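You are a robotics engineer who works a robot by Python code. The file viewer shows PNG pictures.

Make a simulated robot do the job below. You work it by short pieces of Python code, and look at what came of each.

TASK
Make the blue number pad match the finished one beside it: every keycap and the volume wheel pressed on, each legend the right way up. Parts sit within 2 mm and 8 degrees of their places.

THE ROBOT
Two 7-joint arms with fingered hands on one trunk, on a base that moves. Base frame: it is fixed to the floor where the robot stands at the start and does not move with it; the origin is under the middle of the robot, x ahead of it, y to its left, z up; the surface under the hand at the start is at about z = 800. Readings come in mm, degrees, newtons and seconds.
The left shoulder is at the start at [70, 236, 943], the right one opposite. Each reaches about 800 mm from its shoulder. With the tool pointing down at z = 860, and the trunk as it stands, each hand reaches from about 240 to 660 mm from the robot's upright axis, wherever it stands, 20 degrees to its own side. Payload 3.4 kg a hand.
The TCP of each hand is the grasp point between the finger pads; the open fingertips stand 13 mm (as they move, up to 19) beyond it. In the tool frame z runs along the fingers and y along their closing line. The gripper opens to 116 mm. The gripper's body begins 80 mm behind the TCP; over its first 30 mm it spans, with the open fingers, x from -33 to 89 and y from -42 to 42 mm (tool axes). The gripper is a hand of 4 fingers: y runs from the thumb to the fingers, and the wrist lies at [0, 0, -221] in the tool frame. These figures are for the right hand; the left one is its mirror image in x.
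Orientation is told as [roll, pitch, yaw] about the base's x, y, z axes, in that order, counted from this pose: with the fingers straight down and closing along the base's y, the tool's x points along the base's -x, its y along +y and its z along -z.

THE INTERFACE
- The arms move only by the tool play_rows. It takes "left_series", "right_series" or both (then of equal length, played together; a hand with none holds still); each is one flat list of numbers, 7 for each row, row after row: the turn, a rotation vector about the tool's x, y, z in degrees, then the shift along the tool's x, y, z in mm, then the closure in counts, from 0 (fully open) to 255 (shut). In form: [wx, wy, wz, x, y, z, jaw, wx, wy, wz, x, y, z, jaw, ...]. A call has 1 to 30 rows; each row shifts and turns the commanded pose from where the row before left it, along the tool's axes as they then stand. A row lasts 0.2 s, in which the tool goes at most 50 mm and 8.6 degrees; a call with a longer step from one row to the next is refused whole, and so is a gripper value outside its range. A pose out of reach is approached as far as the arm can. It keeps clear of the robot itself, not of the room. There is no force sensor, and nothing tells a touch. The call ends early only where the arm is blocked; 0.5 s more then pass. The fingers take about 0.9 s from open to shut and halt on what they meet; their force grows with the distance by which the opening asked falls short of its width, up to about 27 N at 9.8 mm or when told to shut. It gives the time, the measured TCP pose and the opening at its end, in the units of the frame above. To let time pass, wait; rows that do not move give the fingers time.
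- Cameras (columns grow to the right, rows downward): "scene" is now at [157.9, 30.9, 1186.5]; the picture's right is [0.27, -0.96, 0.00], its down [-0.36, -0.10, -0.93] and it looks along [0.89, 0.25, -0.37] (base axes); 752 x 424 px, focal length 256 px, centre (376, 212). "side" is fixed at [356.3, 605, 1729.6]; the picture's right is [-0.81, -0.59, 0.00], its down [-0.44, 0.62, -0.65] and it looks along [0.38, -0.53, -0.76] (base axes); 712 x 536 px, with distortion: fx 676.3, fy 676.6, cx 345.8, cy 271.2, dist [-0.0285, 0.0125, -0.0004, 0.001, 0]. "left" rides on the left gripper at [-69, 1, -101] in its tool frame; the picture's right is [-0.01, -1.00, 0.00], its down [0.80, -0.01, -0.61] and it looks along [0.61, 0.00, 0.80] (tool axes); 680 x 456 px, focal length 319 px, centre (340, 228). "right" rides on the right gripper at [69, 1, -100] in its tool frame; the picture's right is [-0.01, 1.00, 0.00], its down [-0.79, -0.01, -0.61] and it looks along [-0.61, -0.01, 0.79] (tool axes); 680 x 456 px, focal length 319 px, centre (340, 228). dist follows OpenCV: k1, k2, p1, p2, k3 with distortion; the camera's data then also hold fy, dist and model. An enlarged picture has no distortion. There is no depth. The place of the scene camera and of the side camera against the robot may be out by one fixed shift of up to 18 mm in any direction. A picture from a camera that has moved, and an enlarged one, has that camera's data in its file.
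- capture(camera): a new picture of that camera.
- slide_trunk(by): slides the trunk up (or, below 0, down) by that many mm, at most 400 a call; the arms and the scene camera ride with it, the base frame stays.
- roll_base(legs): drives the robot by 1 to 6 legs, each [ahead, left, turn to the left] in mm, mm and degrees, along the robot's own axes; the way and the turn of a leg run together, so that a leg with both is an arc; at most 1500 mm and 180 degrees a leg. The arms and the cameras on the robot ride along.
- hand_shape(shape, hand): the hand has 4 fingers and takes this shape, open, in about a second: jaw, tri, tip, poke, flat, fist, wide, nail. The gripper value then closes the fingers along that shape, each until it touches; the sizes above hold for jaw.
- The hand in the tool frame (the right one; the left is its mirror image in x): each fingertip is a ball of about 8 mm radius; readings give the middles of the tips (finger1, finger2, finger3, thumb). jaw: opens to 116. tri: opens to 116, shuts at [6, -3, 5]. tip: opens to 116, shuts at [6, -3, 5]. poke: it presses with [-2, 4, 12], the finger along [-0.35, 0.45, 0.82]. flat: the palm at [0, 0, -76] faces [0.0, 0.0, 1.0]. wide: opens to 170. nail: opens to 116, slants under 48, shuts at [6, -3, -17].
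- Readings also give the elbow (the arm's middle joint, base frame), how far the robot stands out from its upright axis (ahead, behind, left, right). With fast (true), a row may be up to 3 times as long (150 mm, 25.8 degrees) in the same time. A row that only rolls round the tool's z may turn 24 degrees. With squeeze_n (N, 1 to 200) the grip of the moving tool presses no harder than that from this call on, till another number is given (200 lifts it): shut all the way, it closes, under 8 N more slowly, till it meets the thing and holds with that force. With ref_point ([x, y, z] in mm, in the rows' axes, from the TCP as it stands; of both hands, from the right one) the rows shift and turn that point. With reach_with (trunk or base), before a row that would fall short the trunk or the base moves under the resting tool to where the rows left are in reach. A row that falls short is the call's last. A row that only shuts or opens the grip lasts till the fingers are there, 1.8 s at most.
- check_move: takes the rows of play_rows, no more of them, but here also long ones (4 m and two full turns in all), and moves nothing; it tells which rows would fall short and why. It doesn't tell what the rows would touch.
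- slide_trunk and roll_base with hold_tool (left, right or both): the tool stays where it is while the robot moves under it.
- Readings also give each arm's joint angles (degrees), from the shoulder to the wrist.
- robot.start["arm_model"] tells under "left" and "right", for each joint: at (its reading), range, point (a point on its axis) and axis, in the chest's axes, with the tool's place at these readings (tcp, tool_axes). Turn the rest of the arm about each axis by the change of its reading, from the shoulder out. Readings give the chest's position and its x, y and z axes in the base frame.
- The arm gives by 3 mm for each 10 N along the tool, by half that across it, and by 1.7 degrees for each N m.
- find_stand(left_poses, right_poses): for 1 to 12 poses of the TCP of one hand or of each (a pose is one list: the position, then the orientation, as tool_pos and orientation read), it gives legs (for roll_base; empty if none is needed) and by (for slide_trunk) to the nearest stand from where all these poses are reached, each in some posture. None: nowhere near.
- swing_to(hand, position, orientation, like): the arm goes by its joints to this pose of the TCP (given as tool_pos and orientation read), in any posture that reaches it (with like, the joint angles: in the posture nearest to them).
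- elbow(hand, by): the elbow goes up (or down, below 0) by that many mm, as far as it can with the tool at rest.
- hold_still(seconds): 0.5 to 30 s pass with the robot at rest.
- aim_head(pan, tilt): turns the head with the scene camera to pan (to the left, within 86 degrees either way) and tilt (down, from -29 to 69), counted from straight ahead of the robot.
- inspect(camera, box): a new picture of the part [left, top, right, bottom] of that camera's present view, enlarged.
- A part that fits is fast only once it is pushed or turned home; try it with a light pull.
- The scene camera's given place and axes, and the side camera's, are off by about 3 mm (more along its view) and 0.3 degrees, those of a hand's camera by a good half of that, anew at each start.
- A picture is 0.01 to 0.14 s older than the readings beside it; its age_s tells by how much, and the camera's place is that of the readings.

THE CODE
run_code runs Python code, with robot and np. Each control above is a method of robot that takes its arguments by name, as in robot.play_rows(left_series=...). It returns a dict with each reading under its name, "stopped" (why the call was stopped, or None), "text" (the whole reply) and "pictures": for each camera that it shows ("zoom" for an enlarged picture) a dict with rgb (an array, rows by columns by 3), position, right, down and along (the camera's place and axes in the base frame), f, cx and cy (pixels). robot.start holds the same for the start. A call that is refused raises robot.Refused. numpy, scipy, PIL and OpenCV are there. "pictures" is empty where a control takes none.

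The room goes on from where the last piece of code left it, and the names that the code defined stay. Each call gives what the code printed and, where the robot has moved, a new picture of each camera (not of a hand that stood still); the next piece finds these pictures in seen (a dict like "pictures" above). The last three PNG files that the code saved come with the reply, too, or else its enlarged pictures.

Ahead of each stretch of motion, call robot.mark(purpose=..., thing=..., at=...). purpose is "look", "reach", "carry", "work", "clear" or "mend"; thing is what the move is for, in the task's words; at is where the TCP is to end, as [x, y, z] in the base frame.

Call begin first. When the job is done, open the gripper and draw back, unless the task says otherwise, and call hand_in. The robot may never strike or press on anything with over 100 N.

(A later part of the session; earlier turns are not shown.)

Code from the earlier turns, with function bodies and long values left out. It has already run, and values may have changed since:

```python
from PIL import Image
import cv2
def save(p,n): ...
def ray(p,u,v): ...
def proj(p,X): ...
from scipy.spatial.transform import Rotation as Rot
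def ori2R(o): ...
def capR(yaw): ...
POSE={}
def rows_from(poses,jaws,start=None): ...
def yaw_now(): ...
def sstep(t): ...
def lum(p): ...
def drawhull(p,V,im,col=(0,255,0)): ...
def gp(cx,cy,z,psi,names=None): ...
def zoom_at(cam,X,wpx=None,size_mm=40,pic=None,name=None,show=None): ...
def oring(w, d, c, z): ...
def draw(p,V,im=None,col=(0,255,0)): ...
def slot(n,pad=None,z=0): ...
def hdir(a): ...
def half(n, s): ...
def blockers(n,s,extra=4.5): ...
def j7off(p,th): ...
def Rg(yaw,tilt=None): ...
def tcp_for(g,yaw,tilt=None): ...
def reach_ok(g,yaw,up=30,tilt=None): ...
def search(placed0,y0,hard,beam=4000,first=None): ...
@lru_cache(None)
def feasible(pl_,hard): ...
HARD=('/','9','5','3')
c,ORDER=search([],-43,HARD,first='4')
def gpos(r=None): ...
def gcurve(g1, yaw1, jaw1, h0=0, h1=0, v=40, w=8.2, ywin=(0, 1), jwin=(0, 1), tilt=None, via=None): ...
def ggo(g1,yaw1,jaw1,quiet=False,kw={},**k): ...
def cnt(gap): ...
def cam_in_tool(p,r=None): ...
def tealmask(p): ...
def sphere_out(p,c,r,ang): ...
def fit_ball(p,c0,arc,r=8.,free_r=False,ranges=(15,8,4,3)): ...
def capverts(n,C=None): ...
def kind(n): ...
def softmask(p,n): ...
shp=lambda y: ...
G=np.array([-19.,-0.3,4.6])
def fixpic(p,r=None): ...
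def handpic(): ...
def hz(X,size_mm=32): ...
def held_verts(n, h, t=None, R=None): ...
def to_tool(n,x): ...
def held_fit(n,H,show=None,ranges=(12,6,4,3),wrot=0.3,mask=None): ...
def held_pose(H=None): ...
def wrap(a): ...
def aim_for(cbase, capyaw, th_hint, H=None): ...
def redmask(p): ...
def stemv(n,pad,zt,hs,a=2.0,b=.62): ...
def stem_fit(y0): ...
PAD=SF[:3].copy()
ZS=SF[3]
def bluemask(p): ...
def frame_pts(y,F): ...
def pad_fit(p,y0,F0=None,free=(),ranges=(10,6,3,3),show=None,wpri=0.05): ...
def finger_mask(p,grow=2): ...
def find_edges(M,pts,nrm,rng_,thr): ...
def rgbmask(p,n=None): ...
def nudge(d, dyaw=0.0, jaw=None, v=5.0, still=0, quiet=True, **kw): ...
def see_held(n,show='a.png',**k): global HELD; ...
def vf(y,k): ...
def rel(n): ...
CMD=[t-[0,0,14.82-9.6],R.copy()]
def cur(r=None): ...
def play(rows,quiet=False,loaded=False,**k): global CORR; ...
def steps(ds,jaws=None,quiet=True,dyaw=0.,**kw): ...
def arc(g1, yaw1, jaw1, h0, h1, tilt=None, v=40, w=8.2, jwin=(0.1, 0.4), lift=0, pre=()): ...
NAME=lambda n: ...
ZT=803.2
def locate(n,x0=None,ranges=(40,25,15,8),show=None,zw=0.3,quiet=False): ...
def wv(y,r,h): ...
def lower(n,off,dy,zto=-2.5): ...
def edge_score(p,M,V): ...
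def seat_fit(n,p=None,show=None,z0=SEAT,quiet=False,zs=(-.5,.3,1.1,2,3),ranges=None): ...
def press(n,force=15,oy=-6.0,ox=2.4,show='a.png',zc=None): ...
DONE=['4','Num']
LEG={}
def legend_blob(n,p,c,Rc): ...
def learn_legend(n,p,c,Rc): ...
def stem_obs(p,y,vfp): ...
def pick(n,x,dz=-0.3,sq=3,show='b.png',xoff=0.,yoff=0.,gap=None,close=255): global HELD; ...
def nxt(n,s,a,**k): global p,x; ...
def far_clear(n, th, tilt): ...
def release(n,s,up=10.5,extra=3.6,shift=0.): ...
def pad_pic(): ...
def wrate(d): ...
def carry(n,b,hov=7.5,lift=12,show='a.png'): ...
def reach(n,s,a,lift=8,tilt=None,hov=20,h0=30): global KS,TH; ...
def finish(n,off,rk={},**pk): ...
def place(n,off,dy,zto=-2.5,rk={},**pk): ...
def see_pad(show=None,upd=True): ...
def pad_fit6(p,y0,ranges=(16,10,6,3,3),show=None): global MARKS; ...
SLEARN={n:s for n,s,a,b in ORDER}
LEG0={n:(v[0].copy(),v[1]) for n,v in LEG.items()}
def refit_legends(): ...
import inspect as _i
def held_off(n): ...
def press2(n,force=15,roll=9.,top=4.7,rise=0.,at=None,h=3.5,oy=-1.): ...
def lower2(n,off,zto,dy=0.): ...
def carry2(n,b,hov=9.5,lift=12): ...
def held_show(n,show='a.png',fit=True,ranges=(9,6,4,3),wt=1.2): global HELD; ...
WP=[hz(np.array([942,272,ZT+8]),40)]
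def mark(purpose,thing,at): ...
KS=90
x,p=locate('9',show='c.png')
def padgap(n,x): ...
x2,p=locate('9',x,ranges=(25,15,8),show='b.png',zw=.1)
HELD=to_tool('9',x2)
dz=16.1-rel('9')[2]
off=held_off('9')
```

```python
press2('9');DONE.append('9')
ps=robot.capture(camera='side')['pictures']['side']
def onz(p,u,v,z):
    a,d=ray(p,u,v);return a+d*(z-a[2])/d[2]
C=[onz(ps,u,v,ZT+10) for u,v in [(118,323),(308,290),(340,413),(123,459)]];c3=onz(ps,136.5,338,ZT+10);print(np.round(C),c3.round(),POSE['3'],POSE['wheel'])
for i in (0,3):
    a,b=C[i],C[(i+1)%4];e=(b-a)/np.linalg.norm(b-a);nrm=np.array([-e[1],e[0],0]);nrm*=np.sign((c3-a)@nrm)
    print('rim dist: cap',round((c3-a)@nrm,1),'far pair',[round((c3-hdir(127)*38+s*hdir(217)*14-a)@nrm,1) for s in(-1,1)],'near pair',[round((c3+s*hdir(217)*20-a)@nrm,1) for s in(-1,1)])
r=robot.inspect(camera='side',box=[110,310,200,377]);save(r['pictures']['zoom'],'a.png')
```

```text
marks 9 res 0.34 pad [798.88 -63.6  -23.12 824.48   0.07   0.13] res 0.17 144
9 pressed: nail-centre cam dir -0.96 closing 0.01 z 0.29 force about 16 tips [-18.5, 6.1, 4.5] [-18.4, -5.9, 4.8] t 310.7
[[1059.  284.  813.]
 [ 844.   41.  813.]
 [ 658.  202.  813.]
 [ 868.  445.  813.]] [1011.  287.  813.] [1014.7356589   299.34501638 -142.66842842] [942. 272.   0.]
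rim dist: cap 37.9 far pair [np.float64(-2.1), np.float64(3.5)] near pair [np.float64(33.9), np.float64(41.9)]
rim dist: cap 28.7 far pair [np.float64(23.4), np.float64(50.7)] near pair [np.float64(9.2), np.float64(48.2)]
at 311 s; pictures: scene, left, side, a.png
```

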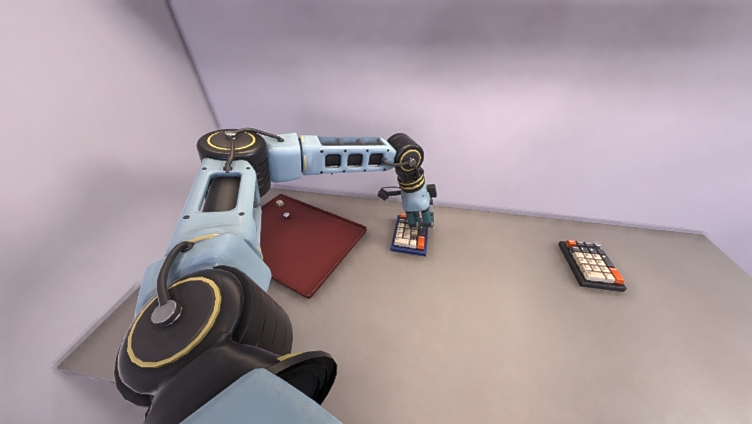

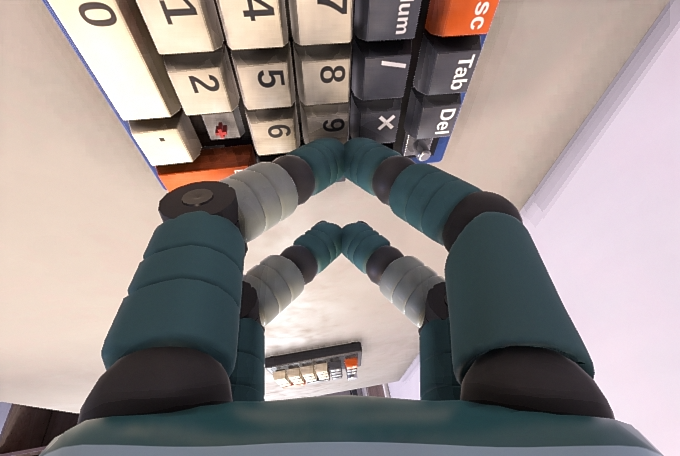

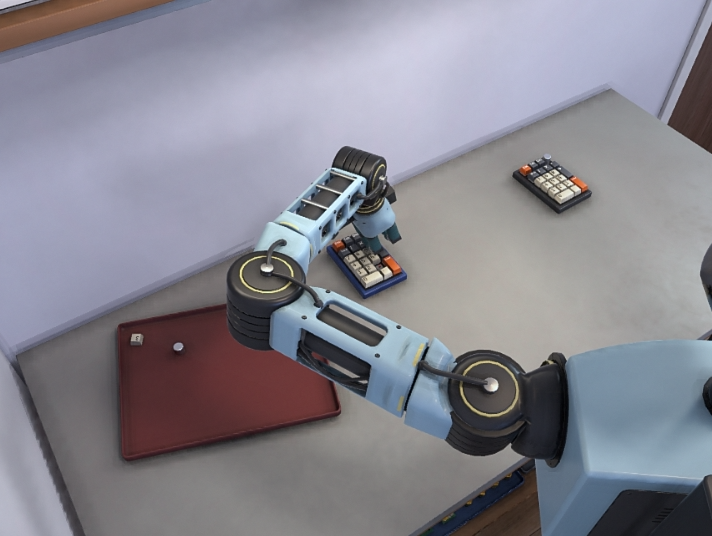

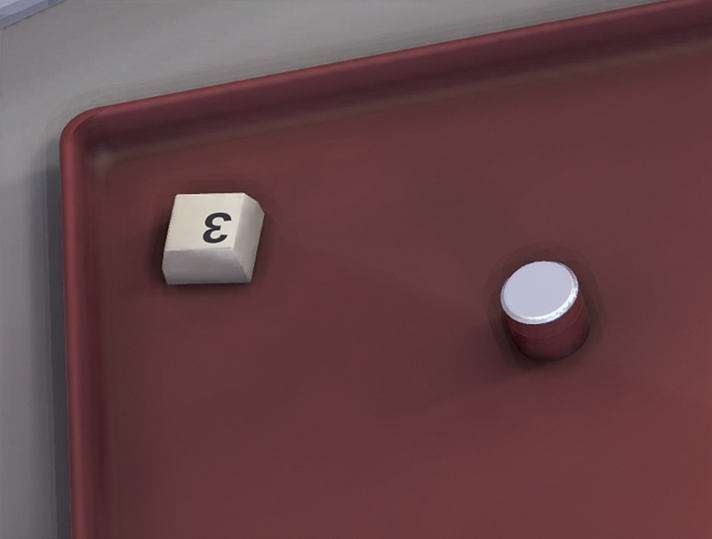

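```python
ZA=robot.inspect(camera='side',box=[108,312,168,357])['pictures']['zoom'];save(ZA,'a.png')
ZB=robot.inspect(camera='scene',box=[255,186,315,220])['pictures']['zoom'];save(ZB,'b.png')
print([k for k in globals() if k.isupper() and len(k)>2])
print(robot.start['arm_model']['left'])
```

```text
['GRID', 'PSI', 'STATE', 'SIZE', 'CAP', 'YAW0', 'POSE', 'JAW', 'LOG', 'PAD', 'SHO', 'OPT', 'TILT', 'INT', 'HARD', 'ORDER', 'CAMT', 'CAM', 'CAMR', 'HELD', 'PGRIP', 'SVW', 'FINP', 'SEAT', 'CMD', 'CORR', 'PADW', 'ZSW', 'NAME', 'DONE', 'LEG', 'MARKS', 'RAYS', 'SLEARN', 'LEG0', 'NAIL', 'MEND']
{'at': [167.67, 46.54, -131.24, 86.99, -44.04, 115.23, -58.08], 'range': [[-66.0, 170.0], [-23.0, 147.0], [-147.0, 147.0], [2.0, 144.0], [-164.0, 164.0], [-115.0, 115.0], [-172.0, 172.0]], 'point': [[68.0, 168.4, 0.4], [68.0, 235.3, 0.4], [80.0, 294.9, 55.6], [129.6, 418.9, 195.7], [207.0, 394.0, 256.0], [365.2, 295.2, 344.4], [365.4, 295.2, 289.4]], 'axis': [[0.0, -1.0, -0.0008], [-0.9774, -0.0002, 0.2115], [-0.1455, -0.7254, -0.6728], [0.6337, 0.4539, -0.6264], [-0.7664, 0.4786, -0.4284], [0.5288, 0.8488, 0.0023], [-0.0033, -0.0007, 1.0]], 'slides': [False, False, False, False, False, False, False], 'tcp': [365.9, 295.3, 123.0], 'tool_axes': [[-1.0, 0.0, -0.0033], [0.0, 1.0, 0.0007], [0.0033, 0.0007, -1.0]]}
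at 311 s; pictures: a.png, b.png
```

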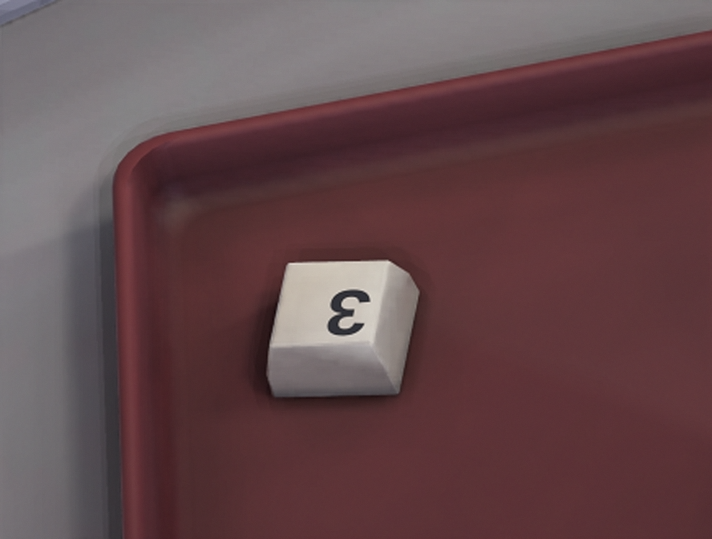

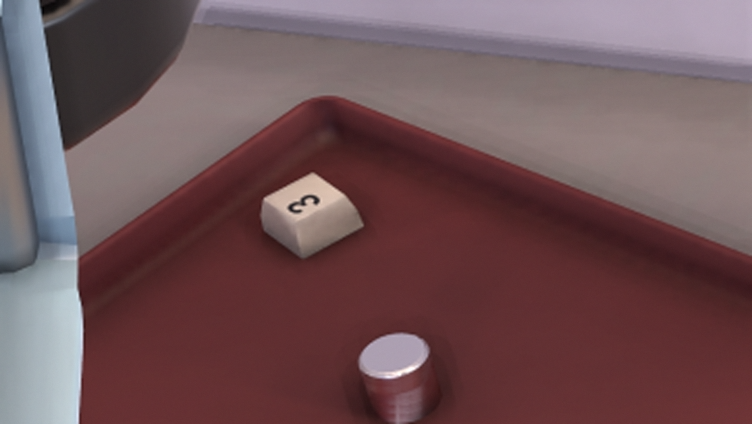

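```python
def tri2(pa,ua,pb,ub):
    a,d=ray(pa,*ua);b,e=ray(pb,*ub);s=np.linalg.lstsq(np.c_[d,-e],b-a,rcond=None)[0];A=a+d*s[0];B=b+e*s[1];return A,B
A,B=tri2(ZA,(329.5,303),ZB,(305,198));print('cap top',A.round(1),(B-A).round(1));sh=A-B
def plane(p,u,v,s=0):
    a,d=ray(p,*u);_,e=ray(p,*v);n=np.cross(d,e);n/=np.linalg.norm(n);return n,n@(a+s)
for nm,sa,sb in [('left',((121,190),(133,538)),((300,105),(80,261))),('back',((160,137),(711,36)),((345,102),(751,261)))]:
    n1,d1=plane(ZA,*sa);n2,d2=plane(ZB,*sb,sh);e=np.cross(n1,n2);e/=np.linalg.norm(e)
    q=np.linalg.solve([n1,n2,e],[d1,d2,e@A]);print(nm,'ridge - cap top',(q-A).round(1),'dist',np.linalg.norm((q-A)[:2]).round(1),'dir',e.round(3))
def try_pose(g,th,tilt):
    R=ori2R([0,0,th])@Rot.from_rotvec(np.radians([0,tilt,0])).as_matrix()
    y0=yaw_now();poses=[]
    p0=gpos()+[0,0,40]
    for a in np.linspace(0,1,12):
        Rk=ori2R([0,0,y0+(th-y0)*a])@Rot.from_rotvec(np.radians([0,tilt,0])).as_matrix();poses.append((p0+(np.array(g)+[0,0,30]-p0)*a-Rk@G,Rk))
    poses.append((np.array(g)-R@G,R))
    return robot.check_move(left_series=rows_from(poses,[200]*len(poses),start=tuple(CMD)))['text'][:330]
g=[1014.7,299.3,ZT+9]
for th,tl in [(37,17),(127,19),(127,21),(217,19)]: print(th,tl,try_pose(g,th,tl))
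print(HARD,ORDER)
```

```text
cap top [1017.2  285.9  808.2] [-1.   0.9 -1. ]
left ridge - cap top [17.8 21.   2.2] dist 27.5 dir [ 0.763 -0.647  0.004]
back ridge - cap top [ 26.6 -23.9  -0.8] dist 35.8 dir [-0.669 -0.743  0.026]
37 17 left hand would fall short: row 11, 12, 13 (row 11: the arm is stretched; short by 11.0 mm and 1.0 degrees; no clear posture reaches the last pose from here; it does with the base 71.0 mm ahead and 71.0 to the left; it does with the tool turned by [18.0, -24.0, 0.0] degrees about the base axes; with reach_with the robot looks fo
127 19 every row is in reach
left fingertips at the last pose, as now bent (base frame): [[1011.0, 295.0, 813.0], [1032.0, 267.0, 825.0], [1042.0, 274.0, 824.0], [1021.0, 302.0, 812.0]]
127 21 every row is in reach
left fingertips at the last pose, as now bent (base frame): [[1011.0, 295.0, 813.0], [1032.0, 267.0, 827.0], [1042.0, 274.0, 826.0], [1021.0, 302.0, 812.0]]
217 19 every row is in reach
left fingertips at the last pose, as now bent (base frame): [[1020.0, 294.0, 813.0], [1049.0, 315.0, 825.0], [1042.0, 325.0, 824.0], [1013.0, 303.0, 812.0]]
('/', '9', '5', '3') [('4', 90, -48, 67), ('Num', 270, 60, -113), ('7', 0, -102, -23), ('1', 0, -23, -23), ('-', 90, 14, 67), ('Esc', 180, 145, 157), ('+', 180, 184, 157), ('8', 270, 149, -113), ('2', 270, -70, -113), ('Enter', 0, -50, -23), ('6', 90, -22, 67), ('0', 0, 122, -23), ('5', 90, 29, 67), ('x', 270, 61, -113), ('.', 90, -75, 67), ('Del', 180, 80, 157), ('Tab', 90, 89, 67), ('/', 90, 95, 67), ('9', 90, 68, 67), ('3', 270, 127, -113)]
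at 311 s; pictures: scene, side
```

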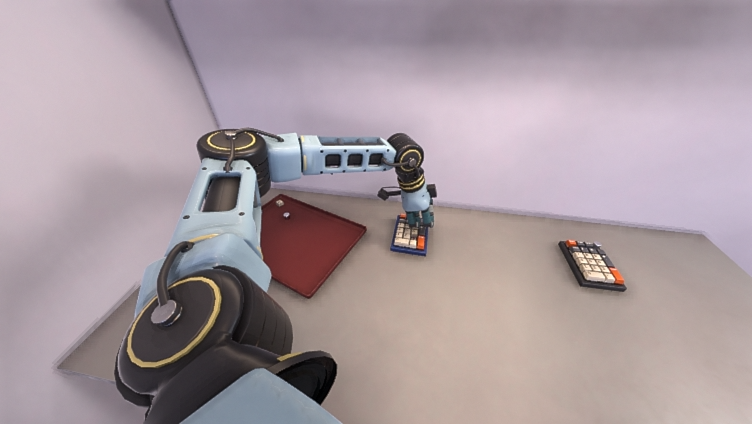

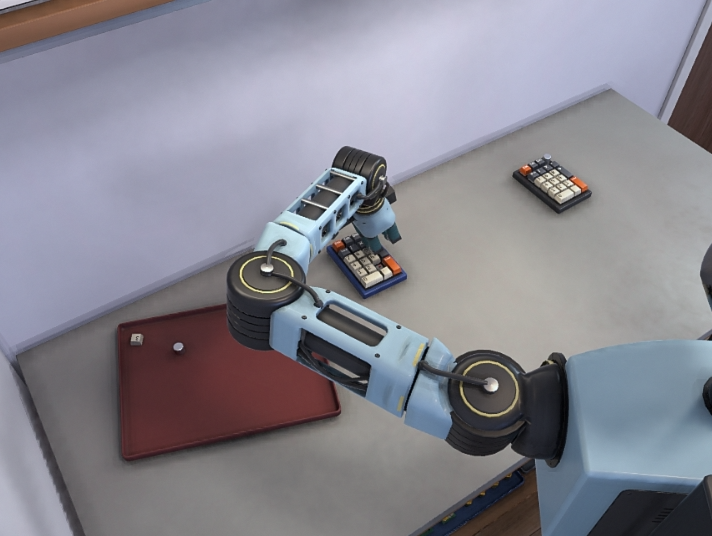

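```python
W=[onz(ps,u,v,A[2]-13.3) for u,v in [(17,355),(300,222),(60,490)]];print(np.round(W))
for nm,a,b in [('back',W[0],W[1]),('left',W[0],W[2])]:
    e=(b-a)/np.linalg.norm(b-a);nrm=np.array([-e[1],e[0],0]);nrm*=np.sign((A-a)@nrm);print(nm,'wall dist',round((A-a)@nrm,1),np.degrees(np.arctan2(nrm[1],nrm[0])).round(1))
TILT=22.
g=np.r_[POSE['3'][:2],ZT+10.6];R=Rg(217.3);t=g-R@G
for nm,q in [('wrist',[0,0,-221]),('cam',[-69,1,-101]),('back box',[70,0,-170]),('body+y',[0,45,-110]),('body-y',[0,-45,-110])]: print(nm,(t+R@q-g).round())
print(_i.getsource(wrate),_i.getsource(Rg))
```

```text
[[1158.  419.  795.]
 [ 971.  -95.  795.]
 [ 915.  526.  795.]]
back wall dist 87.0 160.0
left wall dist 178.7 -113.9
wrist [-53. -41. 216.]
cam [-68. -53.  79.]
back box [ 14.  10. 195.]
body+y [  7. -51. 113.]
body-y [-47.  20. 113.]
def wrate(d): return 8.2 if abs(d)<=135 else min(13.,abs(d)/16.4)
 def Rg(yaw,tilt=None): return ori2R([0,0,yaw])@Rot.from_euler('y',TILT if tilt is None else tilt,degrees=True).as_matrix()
at 311 s; pictures: none, as the robot has not moved
```

```python
TILT=22.;nxt('3',0,217)
```

```text
arrived, off by [ 1.  -0.6 -0.2] rows 21 q [103.4, 97.3, -108.0, 66.8, -110.2, 76.5, 159.7] t 315.5
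3 at [1013.76  299.72 -142.37  803.18] res 0.26 237 | cap-pinch x,y -0.98 -1.98 delta 20.38
   legend 3 (array([ 1.93,  2.15, 10.08]), np.float64(21.41))
at 315 s; pictures: scene, left, side, c.png
```

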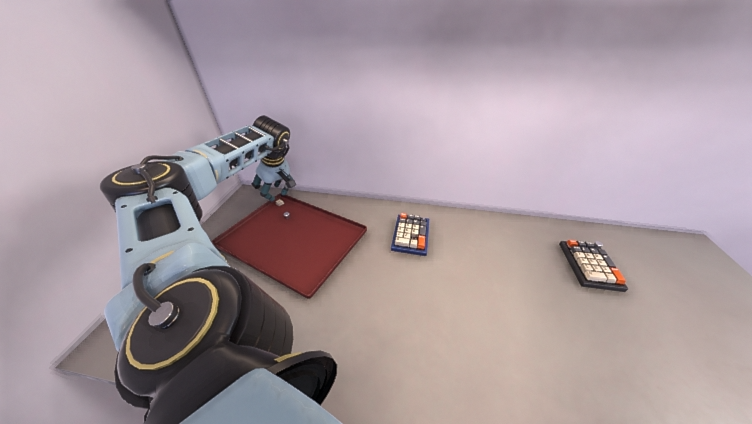

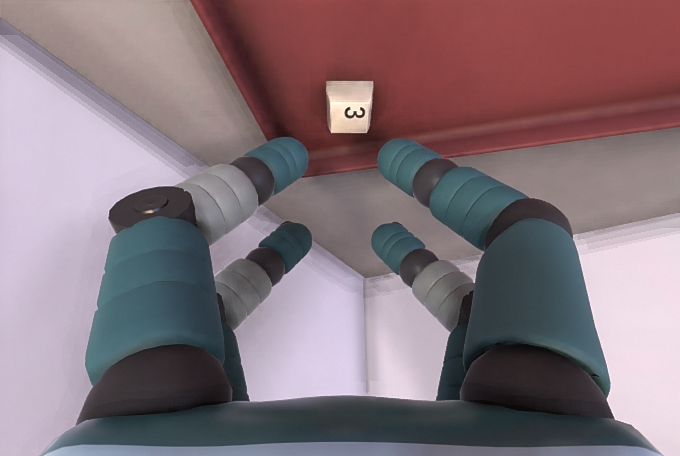

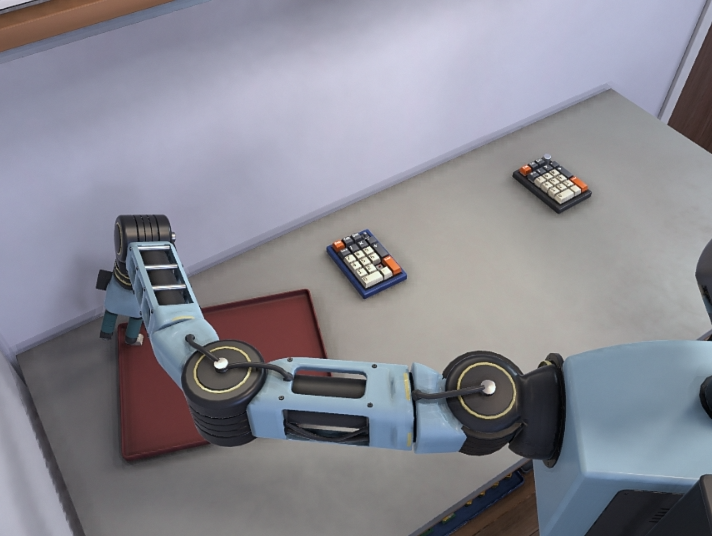

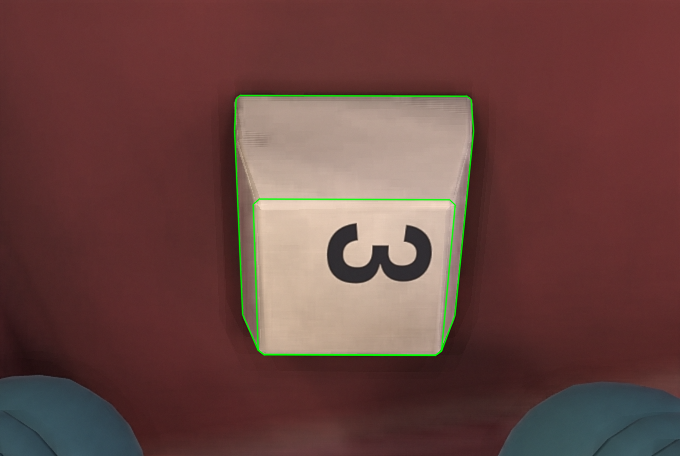

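```python
KS=90;x[2]=wrap(x[2]-90);POSE['3']=x[:3].copy()
LEG.pop('3',None);LEG0.pop('3',None);learn_legend('3',p,np.r_[x[0],x[1],x[3]],capR(x[2]));print(SLEARN.get('3'),x)
SLEARN['3']=90
DH=refit_legends()
ok=pick('3',x,dz=.1,gap=21.,sq=4);print(ok,padgap('3',x))
```

```text
legend 3 (array([-2.15,  1.93, 10.08]), np.float64(21.41))
270 [1013.7576142   299.71788032  127.63382006  803.18103137]
legend plane 0.55 27.14 2.52
3 at [1014.61  298.89  127.02  803.01] res 0.21 168 | cap-pinch x,y 0.35 1.26 delta 0.66
gap 5.7 tips [-19.2, 15.8, 5.3] [-17.5, -14.2, 4.4] t 317.9
True 180
at 318 s; pictures: scene, left, side, b.png
```

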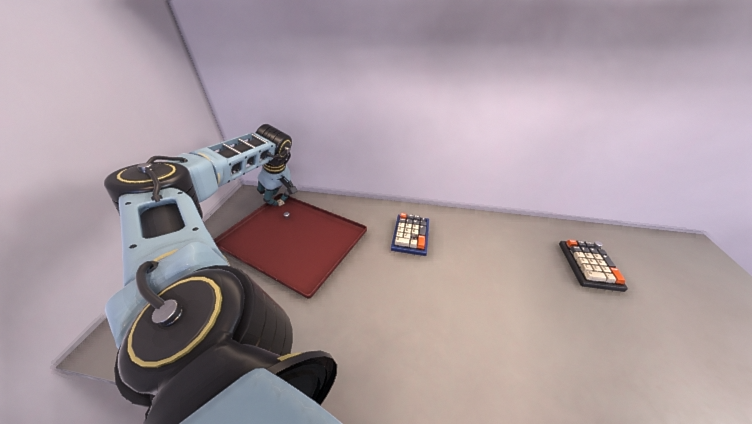

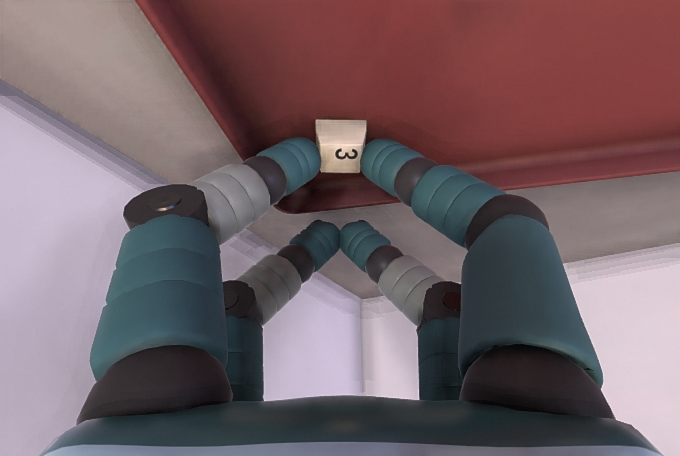

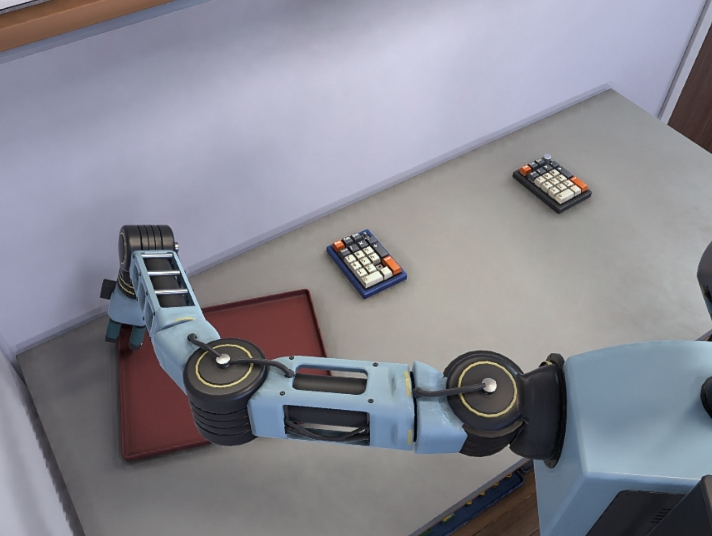

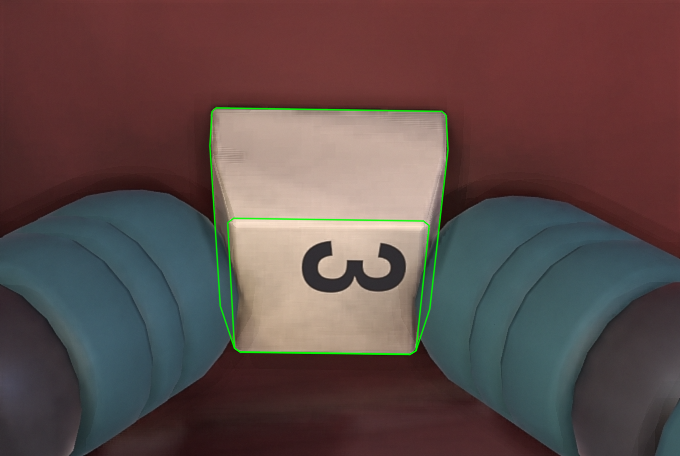

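```python
steps([[0,0,.6],[0,0,0],[0,0,0]],jaws=[255]*3,loaded=True,squeeze_n=4)
x2,p=locate('3',x,ranges=(25,15,8),show='b.png',zw=.1);HELD=to_tool('3',x2);H0=HELD
pg=padgap('3',x);print('after',pg)
if pg<168: off=carry2('3',67)
```

```text
3 at [1014.67  298.69  127.05  803.06] res 0.18 153 | cap-pinch x,y 0.25 1.13 delta 0.43
after 149
arrived, off by [1.2 1.  0.2] rows 21 q [104.3, 77.0, -111.0, 99.2, -75.4, 64.1, 54.4] t 323.6
   marks 8 res 0.29 pad [799.72 -62.7  -22.98 825.38  -0.05  -0.01] res 0.07 197
shift [1.94 5.25 4.43] rot [-14.8   3.6   4. ] res 0.25 161
   marks 9 res 0.32 pad [799.72 -62.66 -22.97 825.41  -0.02  -0.05] res 0.09 208
cap-stem [ 1.63  3.3  14.44] along cam dir 3.68 closing -0.22 yaw 4.03 pinch h 20.24
at 324 s; pictures: scene, left, side, b.png, a.png
```

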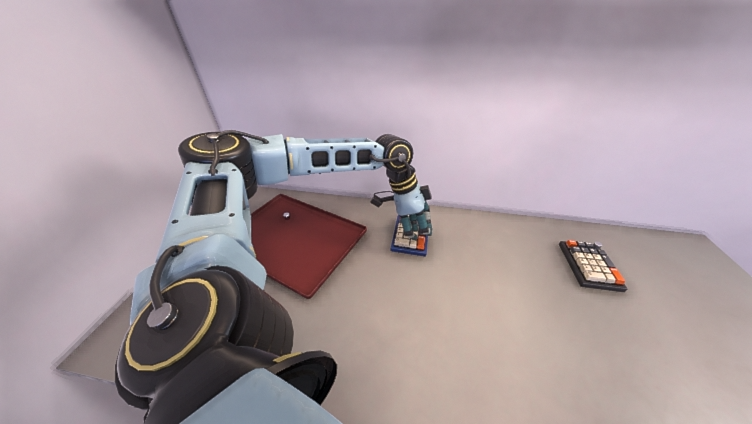

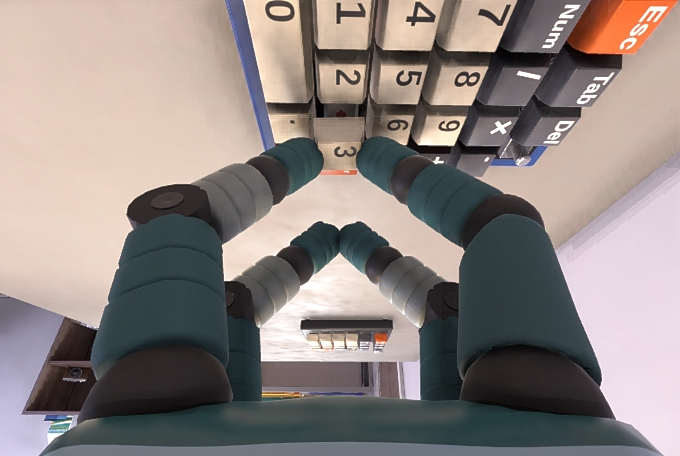

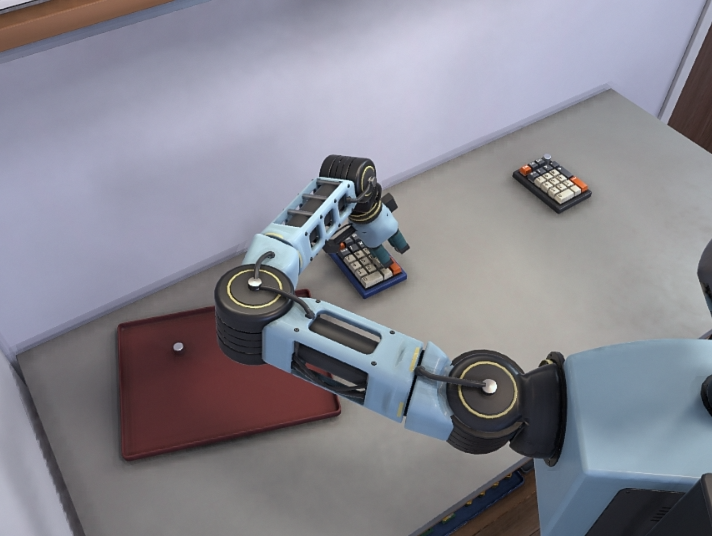

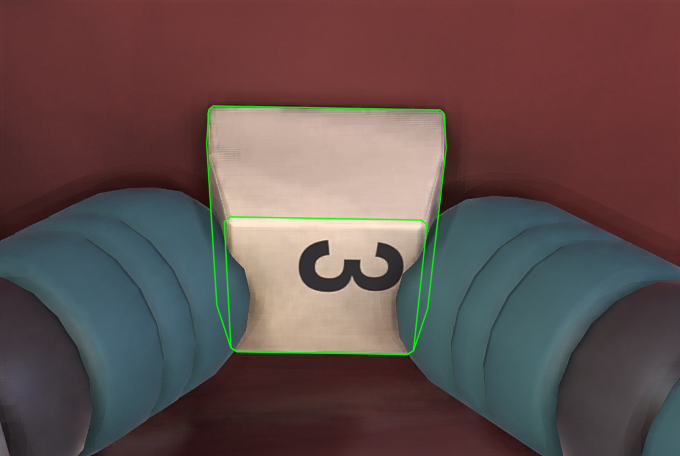

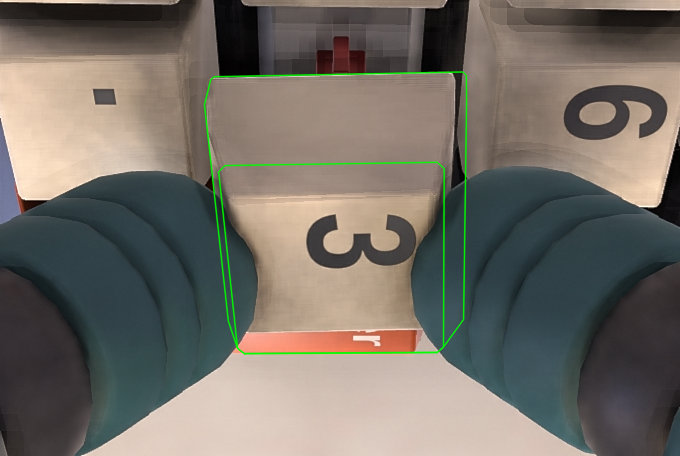

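```python
from scipy.optimize import least_squares
HELD=H0;see_pad();t,R=cur();c,yw,Rc=held_pose();p=hz(c+Rc@[0,0,5],34);V=capverts('3')@Rc.T+c
Image.fromarray(draw(p,V)).save('b.png')
im=np.asarray(p['rgb']).astype(float).mean(2)
for u in (235,280,330,380,425):
    col=cv2.GaussianBlur(im,(9,1),0)[:,u];g_=np.abs(np.gradient(col));print(u,[int(a+np.argmax(g_[a:b])) for a,b in((60,95),(180,205),(318,340))])
for v in (90,110):
    row=cv2.GaussianBlur(im,(1,5),0)[v];g_=np.abs(np.gradient(row));print(v,[int(a+np.argmax(g_[a:b])) for a,b in((198,216),(445,460))])
print(capverts('3').round(2)[:40])
```

```text
marks 7 res 0.3 pad [799.73 -62.71 -22.98 825.37  -0.09   0.04] res 0.11 189
235 [76, 196, 334]
280 [75, 196, 331]
330 [74, 194, 331]
380 [73, 194, 330]
425 [72, 193, 334]
90 [207, 455]
110 [206, 455]
[[ 8.74  8.54  0.  ]
 [ 8.54  8.74  0.  ]
 [-8.54  8.74  0.  ]
 [-8.74  8.54  0.  ]
 [-8.74 -8.54  0.  ]
 [-8.54 -8.74  0.  ]
 [ 8.54 -8.74  0.  ]
 [ 8.74 -8.54  0.  ]
 [ 8.84  8.64  0.3 ]
 [ 8.64  8.84  0.3 ]
 [-8.64  8.84  0.3 ]
 [-8.84  8.64  0.3 ]
 [-8.84 -8.64  0.3 ]
 [-8.64 -8.84  0.3 ]
 [ 8.64 -8.84  0.3 ]
 [ 8.84 -8.64  0.3 ]
 [ 8.84  8.64  4.  ]
 [ 8.64  8.84  4.  ]
 [-8.64  8.84  4.  ]
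 [-8.84  8.64  4.  ]
 [-8.84 -8.64  4.  ]
 [-8.64 -8.84  4.  ]
 [ 8.64 -8.84  4.  ]
 [ 8.84 -8.64  4.  ]
 [ 7.37  6.92 10.08]
 [ 6.92  7.37 10.08]
 [-6.92  7.37 10.08]
 [-7.37  6.92 10.08]
 [-7.37 -6.92 10.08]
 [-6.92 -7.37 10.08]
 [ 6.92 -7.37 10.08]
 [ 7.37 -6.92 10.08]]
at 324 s; pictures: b.png
```

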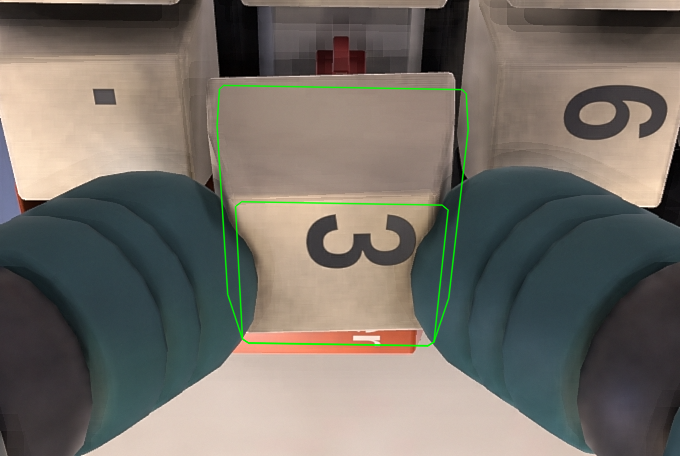

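```python
m0=c+Rc@[0,0,8];v_=m0-p['position'];v_/=np.linalg.norm(v_);Rr=lambda y:Rot.from_rotvec(np.radians(y[3:])).as_matrix()
def ln(y,a,b,pts):
    P=proj(p,(np.array([a,b])@Rc.T+c-m0)@Rr(y).T+m0+y[:3]);e=P[1]-P[0];e/=np.linalg.norm(e)
    return [(q[0]-P[0][0])*e[1]-(q[1]-P[0][1])*e[0] for q in pts]
def res(y):
    r=ln(y,[-8.76,-8,0.03],[-8.76,8,0.03],[(235,76.3),(280,75.2),(330,74.2),(380,73),(425,72)])
    r+=ln(y,[7.37,-7,10.08],[7.37,7,10.08],[(280,331.3),(330,330.7),(380,330)])
    r+=ln(y,[-7.37,-7,10.08],[-7.37,7,10.08],[(280,193.5),(330,192),(380,191.5)])
    r+=ln(y,[-8.7,-8.84,.3],[-8.7,-8.84,4],[(207.3,90),(206.5,110)])+ln(y,[-8.7,8.84,.3],[-8.7,8.84,4],[(455,90),(455,110)])
    return np.r_[r,(y[:3]@v_)*4,y[3:5]*.5]
s=least_squares(res,np.zeros(6));y=s.x;print(y.round(2),s.fun.round(1))
HELD=(R.T@((c-m0)@Rr(y).T+m0+y[:3]-t),R.T@Rr(y)@Rc)
held_show('3','a.png',False);off=held_off('3');print(np.degrees(held_pose()[2][:2,2]).round(1))
```

```text
[-0.14  0.6  -0.76  0.78 -1.93  4.25] [ 0.2  0.2  0.  -0.  -0.1  0.1  0.   0.1 -0.3  0.2 -0.2 -0.   1.2 -0.5
 -0.7  0.6  0.4 -1. ]
   marks 9 res 0.3 pad [799.73 -62.64 -22.98 825.42  -0.03  -0.06] res 0.1 209
cap-stem [0.23 0.81 8.96] along cam dir 0.83 closing 0.1 yaw 4.0 pinch h 20.22
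[-1.9 -0.8]
at 324 s; pictures: a.png
```

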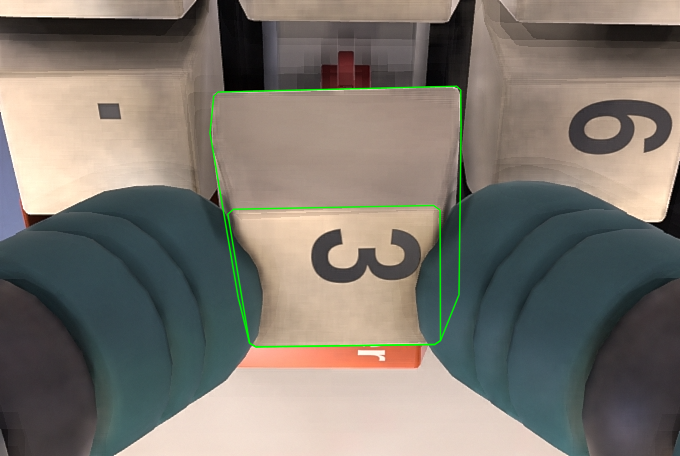

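```python
dz=16.5-rel('3')[2]
steps([[-off[0],-off[1],dz*.4],[0,0,dz*.6]],dyaw=-3.9,loaded=True)
see_pad();held_show('3','a.png',False);off=held_off('3')
```

```text
marks 9 res 0.28 pad [799.14 -64.22 -23.05 825.19  -0.04   0.  ] res 0.07 210
   marks 9 res 0.28 pad [799.14 -64.22 -23.06 825.19  -0.04   0.01] res 0.08 209
cap-stem [ 0.87 -0.16  5.67] along cam dir 0.25 closing -0.85 yaw 0.21 pinch h 16.93
at 324 s; pictures: scene, left, side, a.png
```

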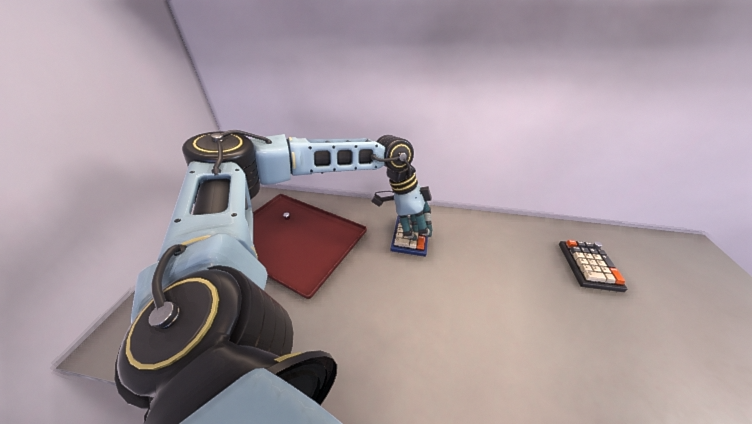

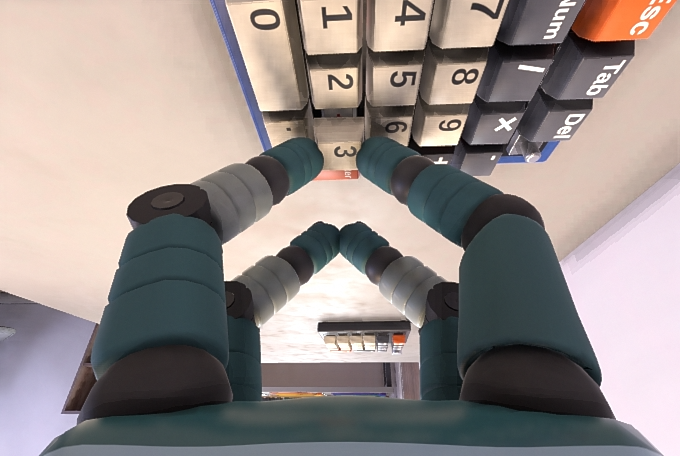

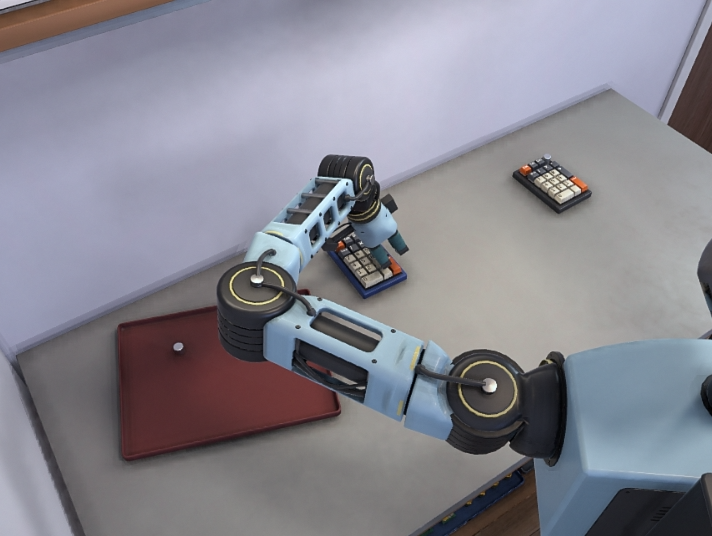

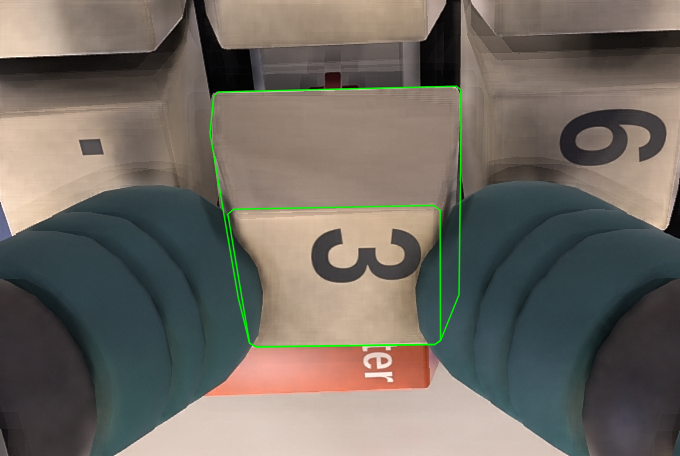

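```python
steps([[-.7,.12,-1.0]],loaded=True)
off=held_off('3')
if np.linalg.norm(off[:2]-[.15,.05])<.55: y=release('3',KS,up=3.5)
```

```text
marks 9 res 0.28 pad [799.53 -62.67 -23.04 824.85  -0.04   0.02] res 0.08 206
cap-stem [0.09 0.   4.71] along cam dir 0.04 closing -0.08 yaw 0.19 pinch h 15.97
   marks 9 res 0.33 pad [798.62 -62.45 -23.03 825.29  -0.06   0.05] res 0.11 208
3 seat: xy [0.95 3.01] z-stem top -0.2 yaw -2.5 res 0.67 162
at 327 s; pictures: scene, left, side, b.png
```

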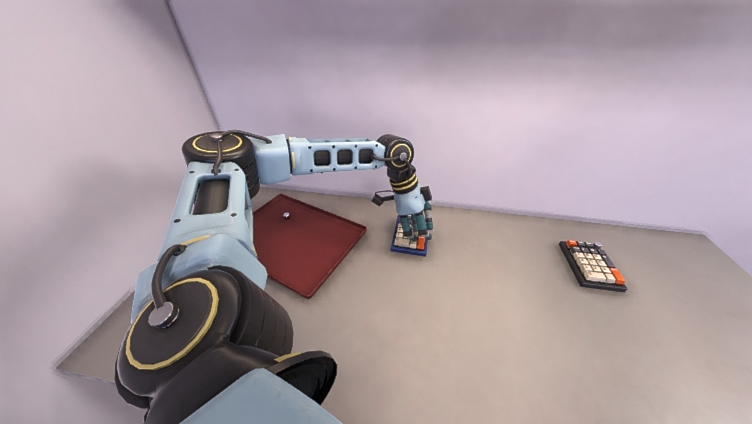

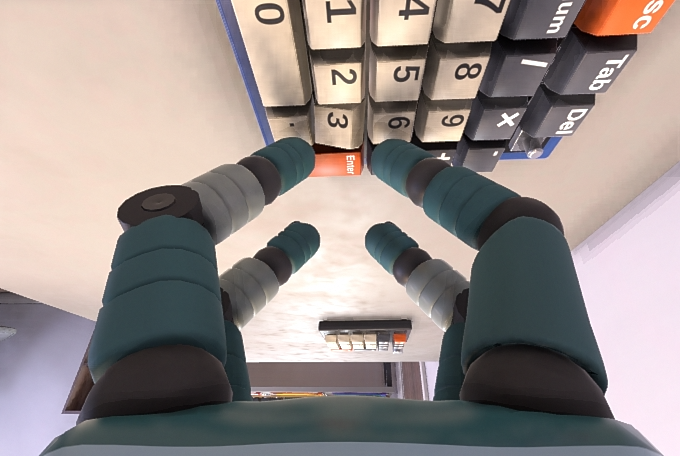

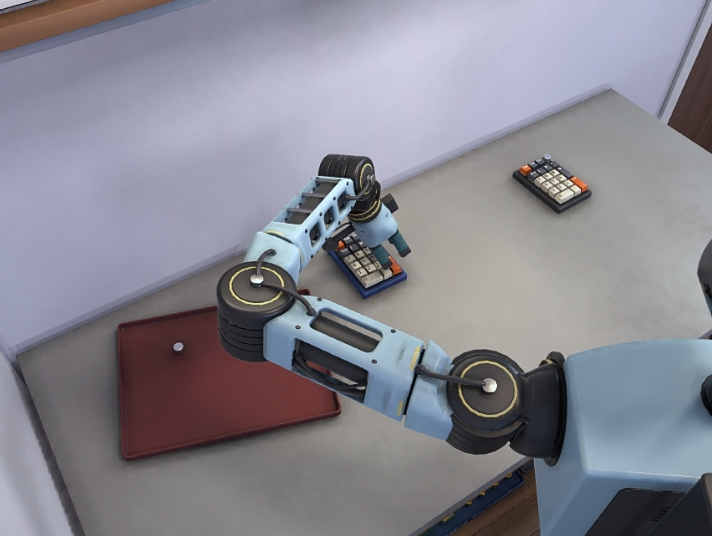

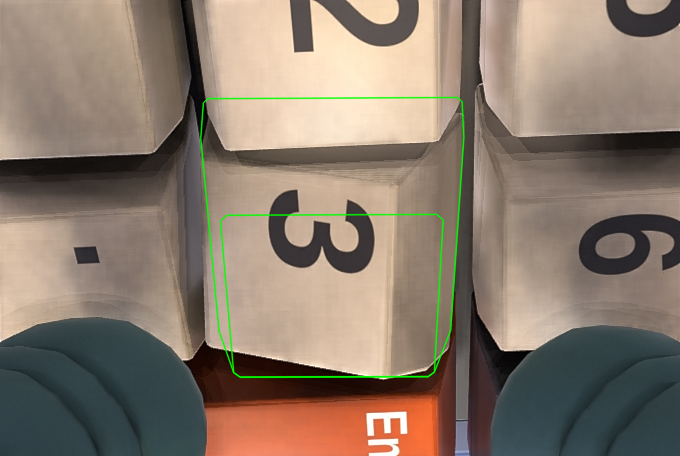

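```python
see_pad();c3=slot('3',z=ZS-5.6);P3=hz(c3+[0,0,7],26);save(P3,'a.png')
S3=robot.inspect(camera='side',box=[362,252,402,282])['pictures']['zoom'];save(S3,'b.png')
C3=robot.inspect(camera='scene',box=[396,226,432,252])['pictures']['zoom'];save(C3,'c.png')
print(rel('3'),yaw_now())
```

```text
marks 9 res 0.34 pad [798.61 -62.45 -23.04 825.29  -0.06   0.04] res 0.1 210
[ 0.58077112 -1.18312944 18.62194766] 63.4
at 327 s; pictures: a.png, b.png, c.png
```

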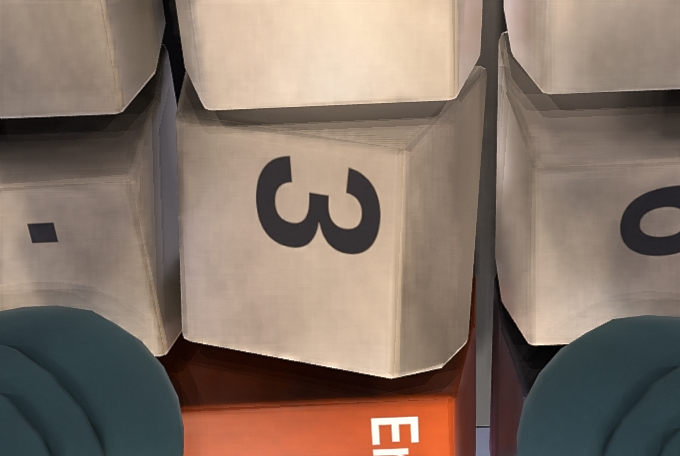

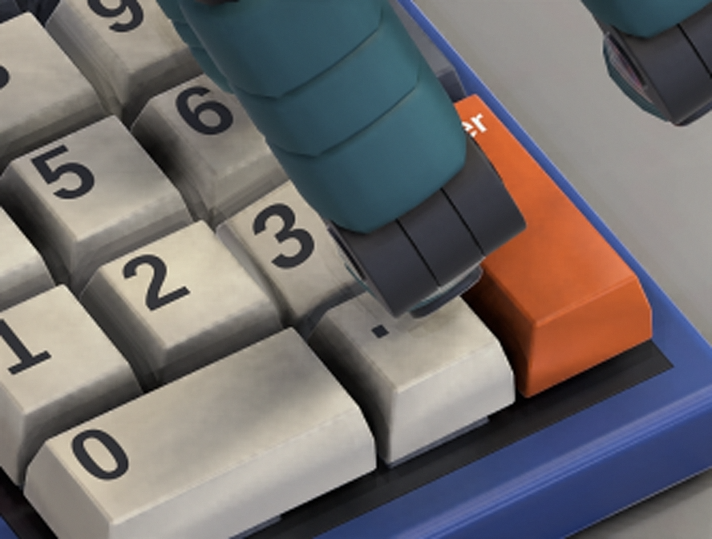

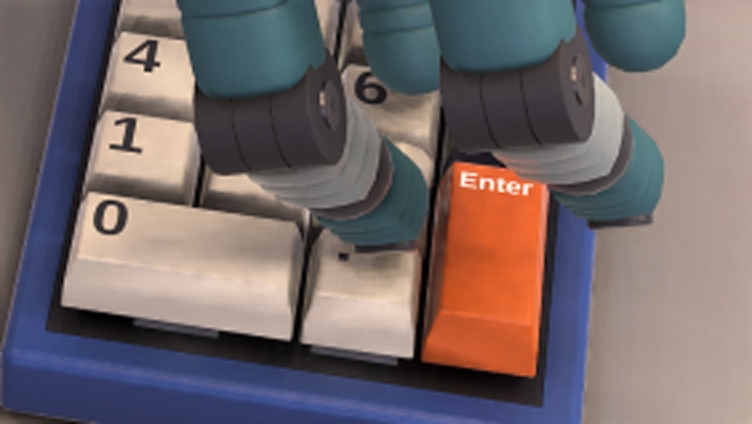

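```python
def pose_pnp(p,n,obs,y0=None,show='a.png'):
    c0=slot(n,z=ZS-5.6);Rp=capR(PAD[2])
    X=lambda y,V:(np.asarray(V,float)@Rot.from_rotvec(np.radians(y[3:])).as_matrix().T+y[:3])@Rp.T+c0
    f=lambda y:(proj(p,X(y,[o[0] for o in obs]))-np.array([o[1] for o in obs])).ravel()
    s=least_squares(f,np.zeros(6) if y0 is None else y0);y=s.x
    print('pose in pad axes (right, up, z):',y[:3].round(2),'rot',y[3:].round(1),'res',s.fun.round(0))
    for nm,q in [('base low mid',[0,-8.8,0]),('base high mid',[0,8.8,0]),('top low mid',[0,-7.37,10.08]),('top high mid',[0,7.37,10.08]),('socket?',[0,0,3])]: print(' ',nm,((X(y,[q])[0]-c0)@Rp).round(2))
    if show: Image.fromarray(draw(p,X(y,capverts(n)))).save(show)
    return y
obs=[([-7.3,7.3,10.08],(409,150)),([7.25,7.25,10.08],(394,378)),([7.25,-7.25,10.08],(183,339)),([-7.3,-7.3,10.08],(179,116)),([-8.75,8.75,.2],(485,67)),([8.75,8.75,4],(443,368)),([8.75,8.75,.2],(469,340))]
y3=pose_pnp(P3,'3',obs)
print(capR(0))
```

```text
pose in pad axes (right, up, z): [0.9  0.37 2.36] rot [ 19.6 -18.5  -0.9] res [-1. -0.  3.  2.  1.  0. -3. -4. -1.  5.  5. -3. -4. -0.]
  base low mid [ 1.25 -7.92 -0.56]
  base high mid [0.56 8.66 5.29]
  top low mid [-1.97 -9.87  8.9 ]
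  top high mid [-2.55  4.02 13.8 ]
  socket? [-0.04 -0.61  5.04]
[[ 0.  1.  0.]
 [-1.  0. -0.]
 [-0.  0.  1.]]
at 327 s; pictures: a.png
```

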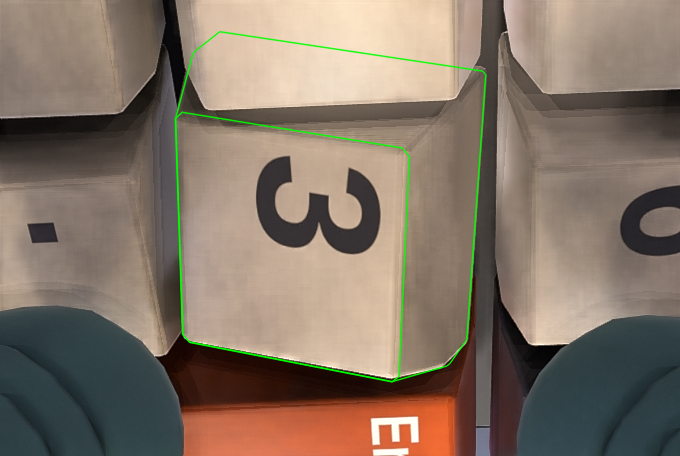

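```python
def dark_c(p,u,v,r):
    im=np.asarray(p['rgb']).astype(float).mean(2);y0,y1,x0,x1=int(v-r[1]),int(v+r[1]),int(u-r[0]),int(u+r[0]);w=im[y0:y1,x0:x1]
    m=(w<(np.percentile(w,3)+np.percentile(w,75))/2).astype(np.uint8);k,l,st,cc=cv2.connectedComponentsWithStats(m)
    ok_=[i for i in range(1,k) if st[i,0]>0 and st[i,1]>0 and st[i,0]+st[i,2]<w.shape[1] and st[i,1]+st[i,3]<w.shape[0]]
    i=max(ok_,key=lambda i:st[i,4]);return cc[i]+[x0,y0]
Rp=capR(PAD[2]);legw=lambda n:slot(n,z=ZS-5.55)+Rp@LEG[n][0]
refs={'2':(155,281,(48,42)),'5':(65,175,(45,42)),'6':(204,110,(42,38)),'.':(379,329,(18,16)),'0':(101,455,(42,40))}
sh=[]
for n,(u,v,r_) in refs.items():
    q=dark_c(S3,u,v,r_);a,d=ray(S3,*q);w=legw(n)-a;e=w-d*(w@d)/(d@d);sh.append(e);print(n,q.round(1),e.round(2))
sh=np.mean(sh,0);qs=dark_c(S3,284,236,(42,44));qh=dark_c(P3,320,205,(85,70))
a,d=ray(S3,*qs);b,e=ray(P3,*qh);a=a+sh;s=np.linalg.lstsq(np.c_[d,-e],b-a,rcond=None)[0];L=b+e*s[1]
print('legend',((L-c3)@Rp).round(2),'miss',np.linalg.norm(a+d*s[0]-L).round(2),LEG['3'])
Rc3=Rot.from_rotvec(np.radians(y3[3:])).as_matrix();print('pnp legend',(Rc3@LEG['3'][0]+y3[:3]).round(2))
print('base centre from legend',((L-c3)@Rp-Rc3@LEG['3'][0]).round(2))
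```

```text
2 [153.7 280.8] [ 1.31  6.9  -4.42]
5 [ 63.7 173.1] [ 1.48  6.94 -4.39]
6 [203.2 112. ] [ 1.52  6.78 -4.39]
. [379.6 330.9] [ 1.19  6.71 -4.44]
0 [ 99.9 454.2] [ 1.25  7.08 -4.39]
legend [-5.86 -1.04 12.22] miss 0.17 (array([-2.56604277,  1.92613265, 10.63219126]), np.float64(21.41))
pnp legend [-4.94 -1.12 11.69]
base centre from legend [-0.01  0.45  2.89]
at 327 s; pictures: none, as the robot has not moved
```

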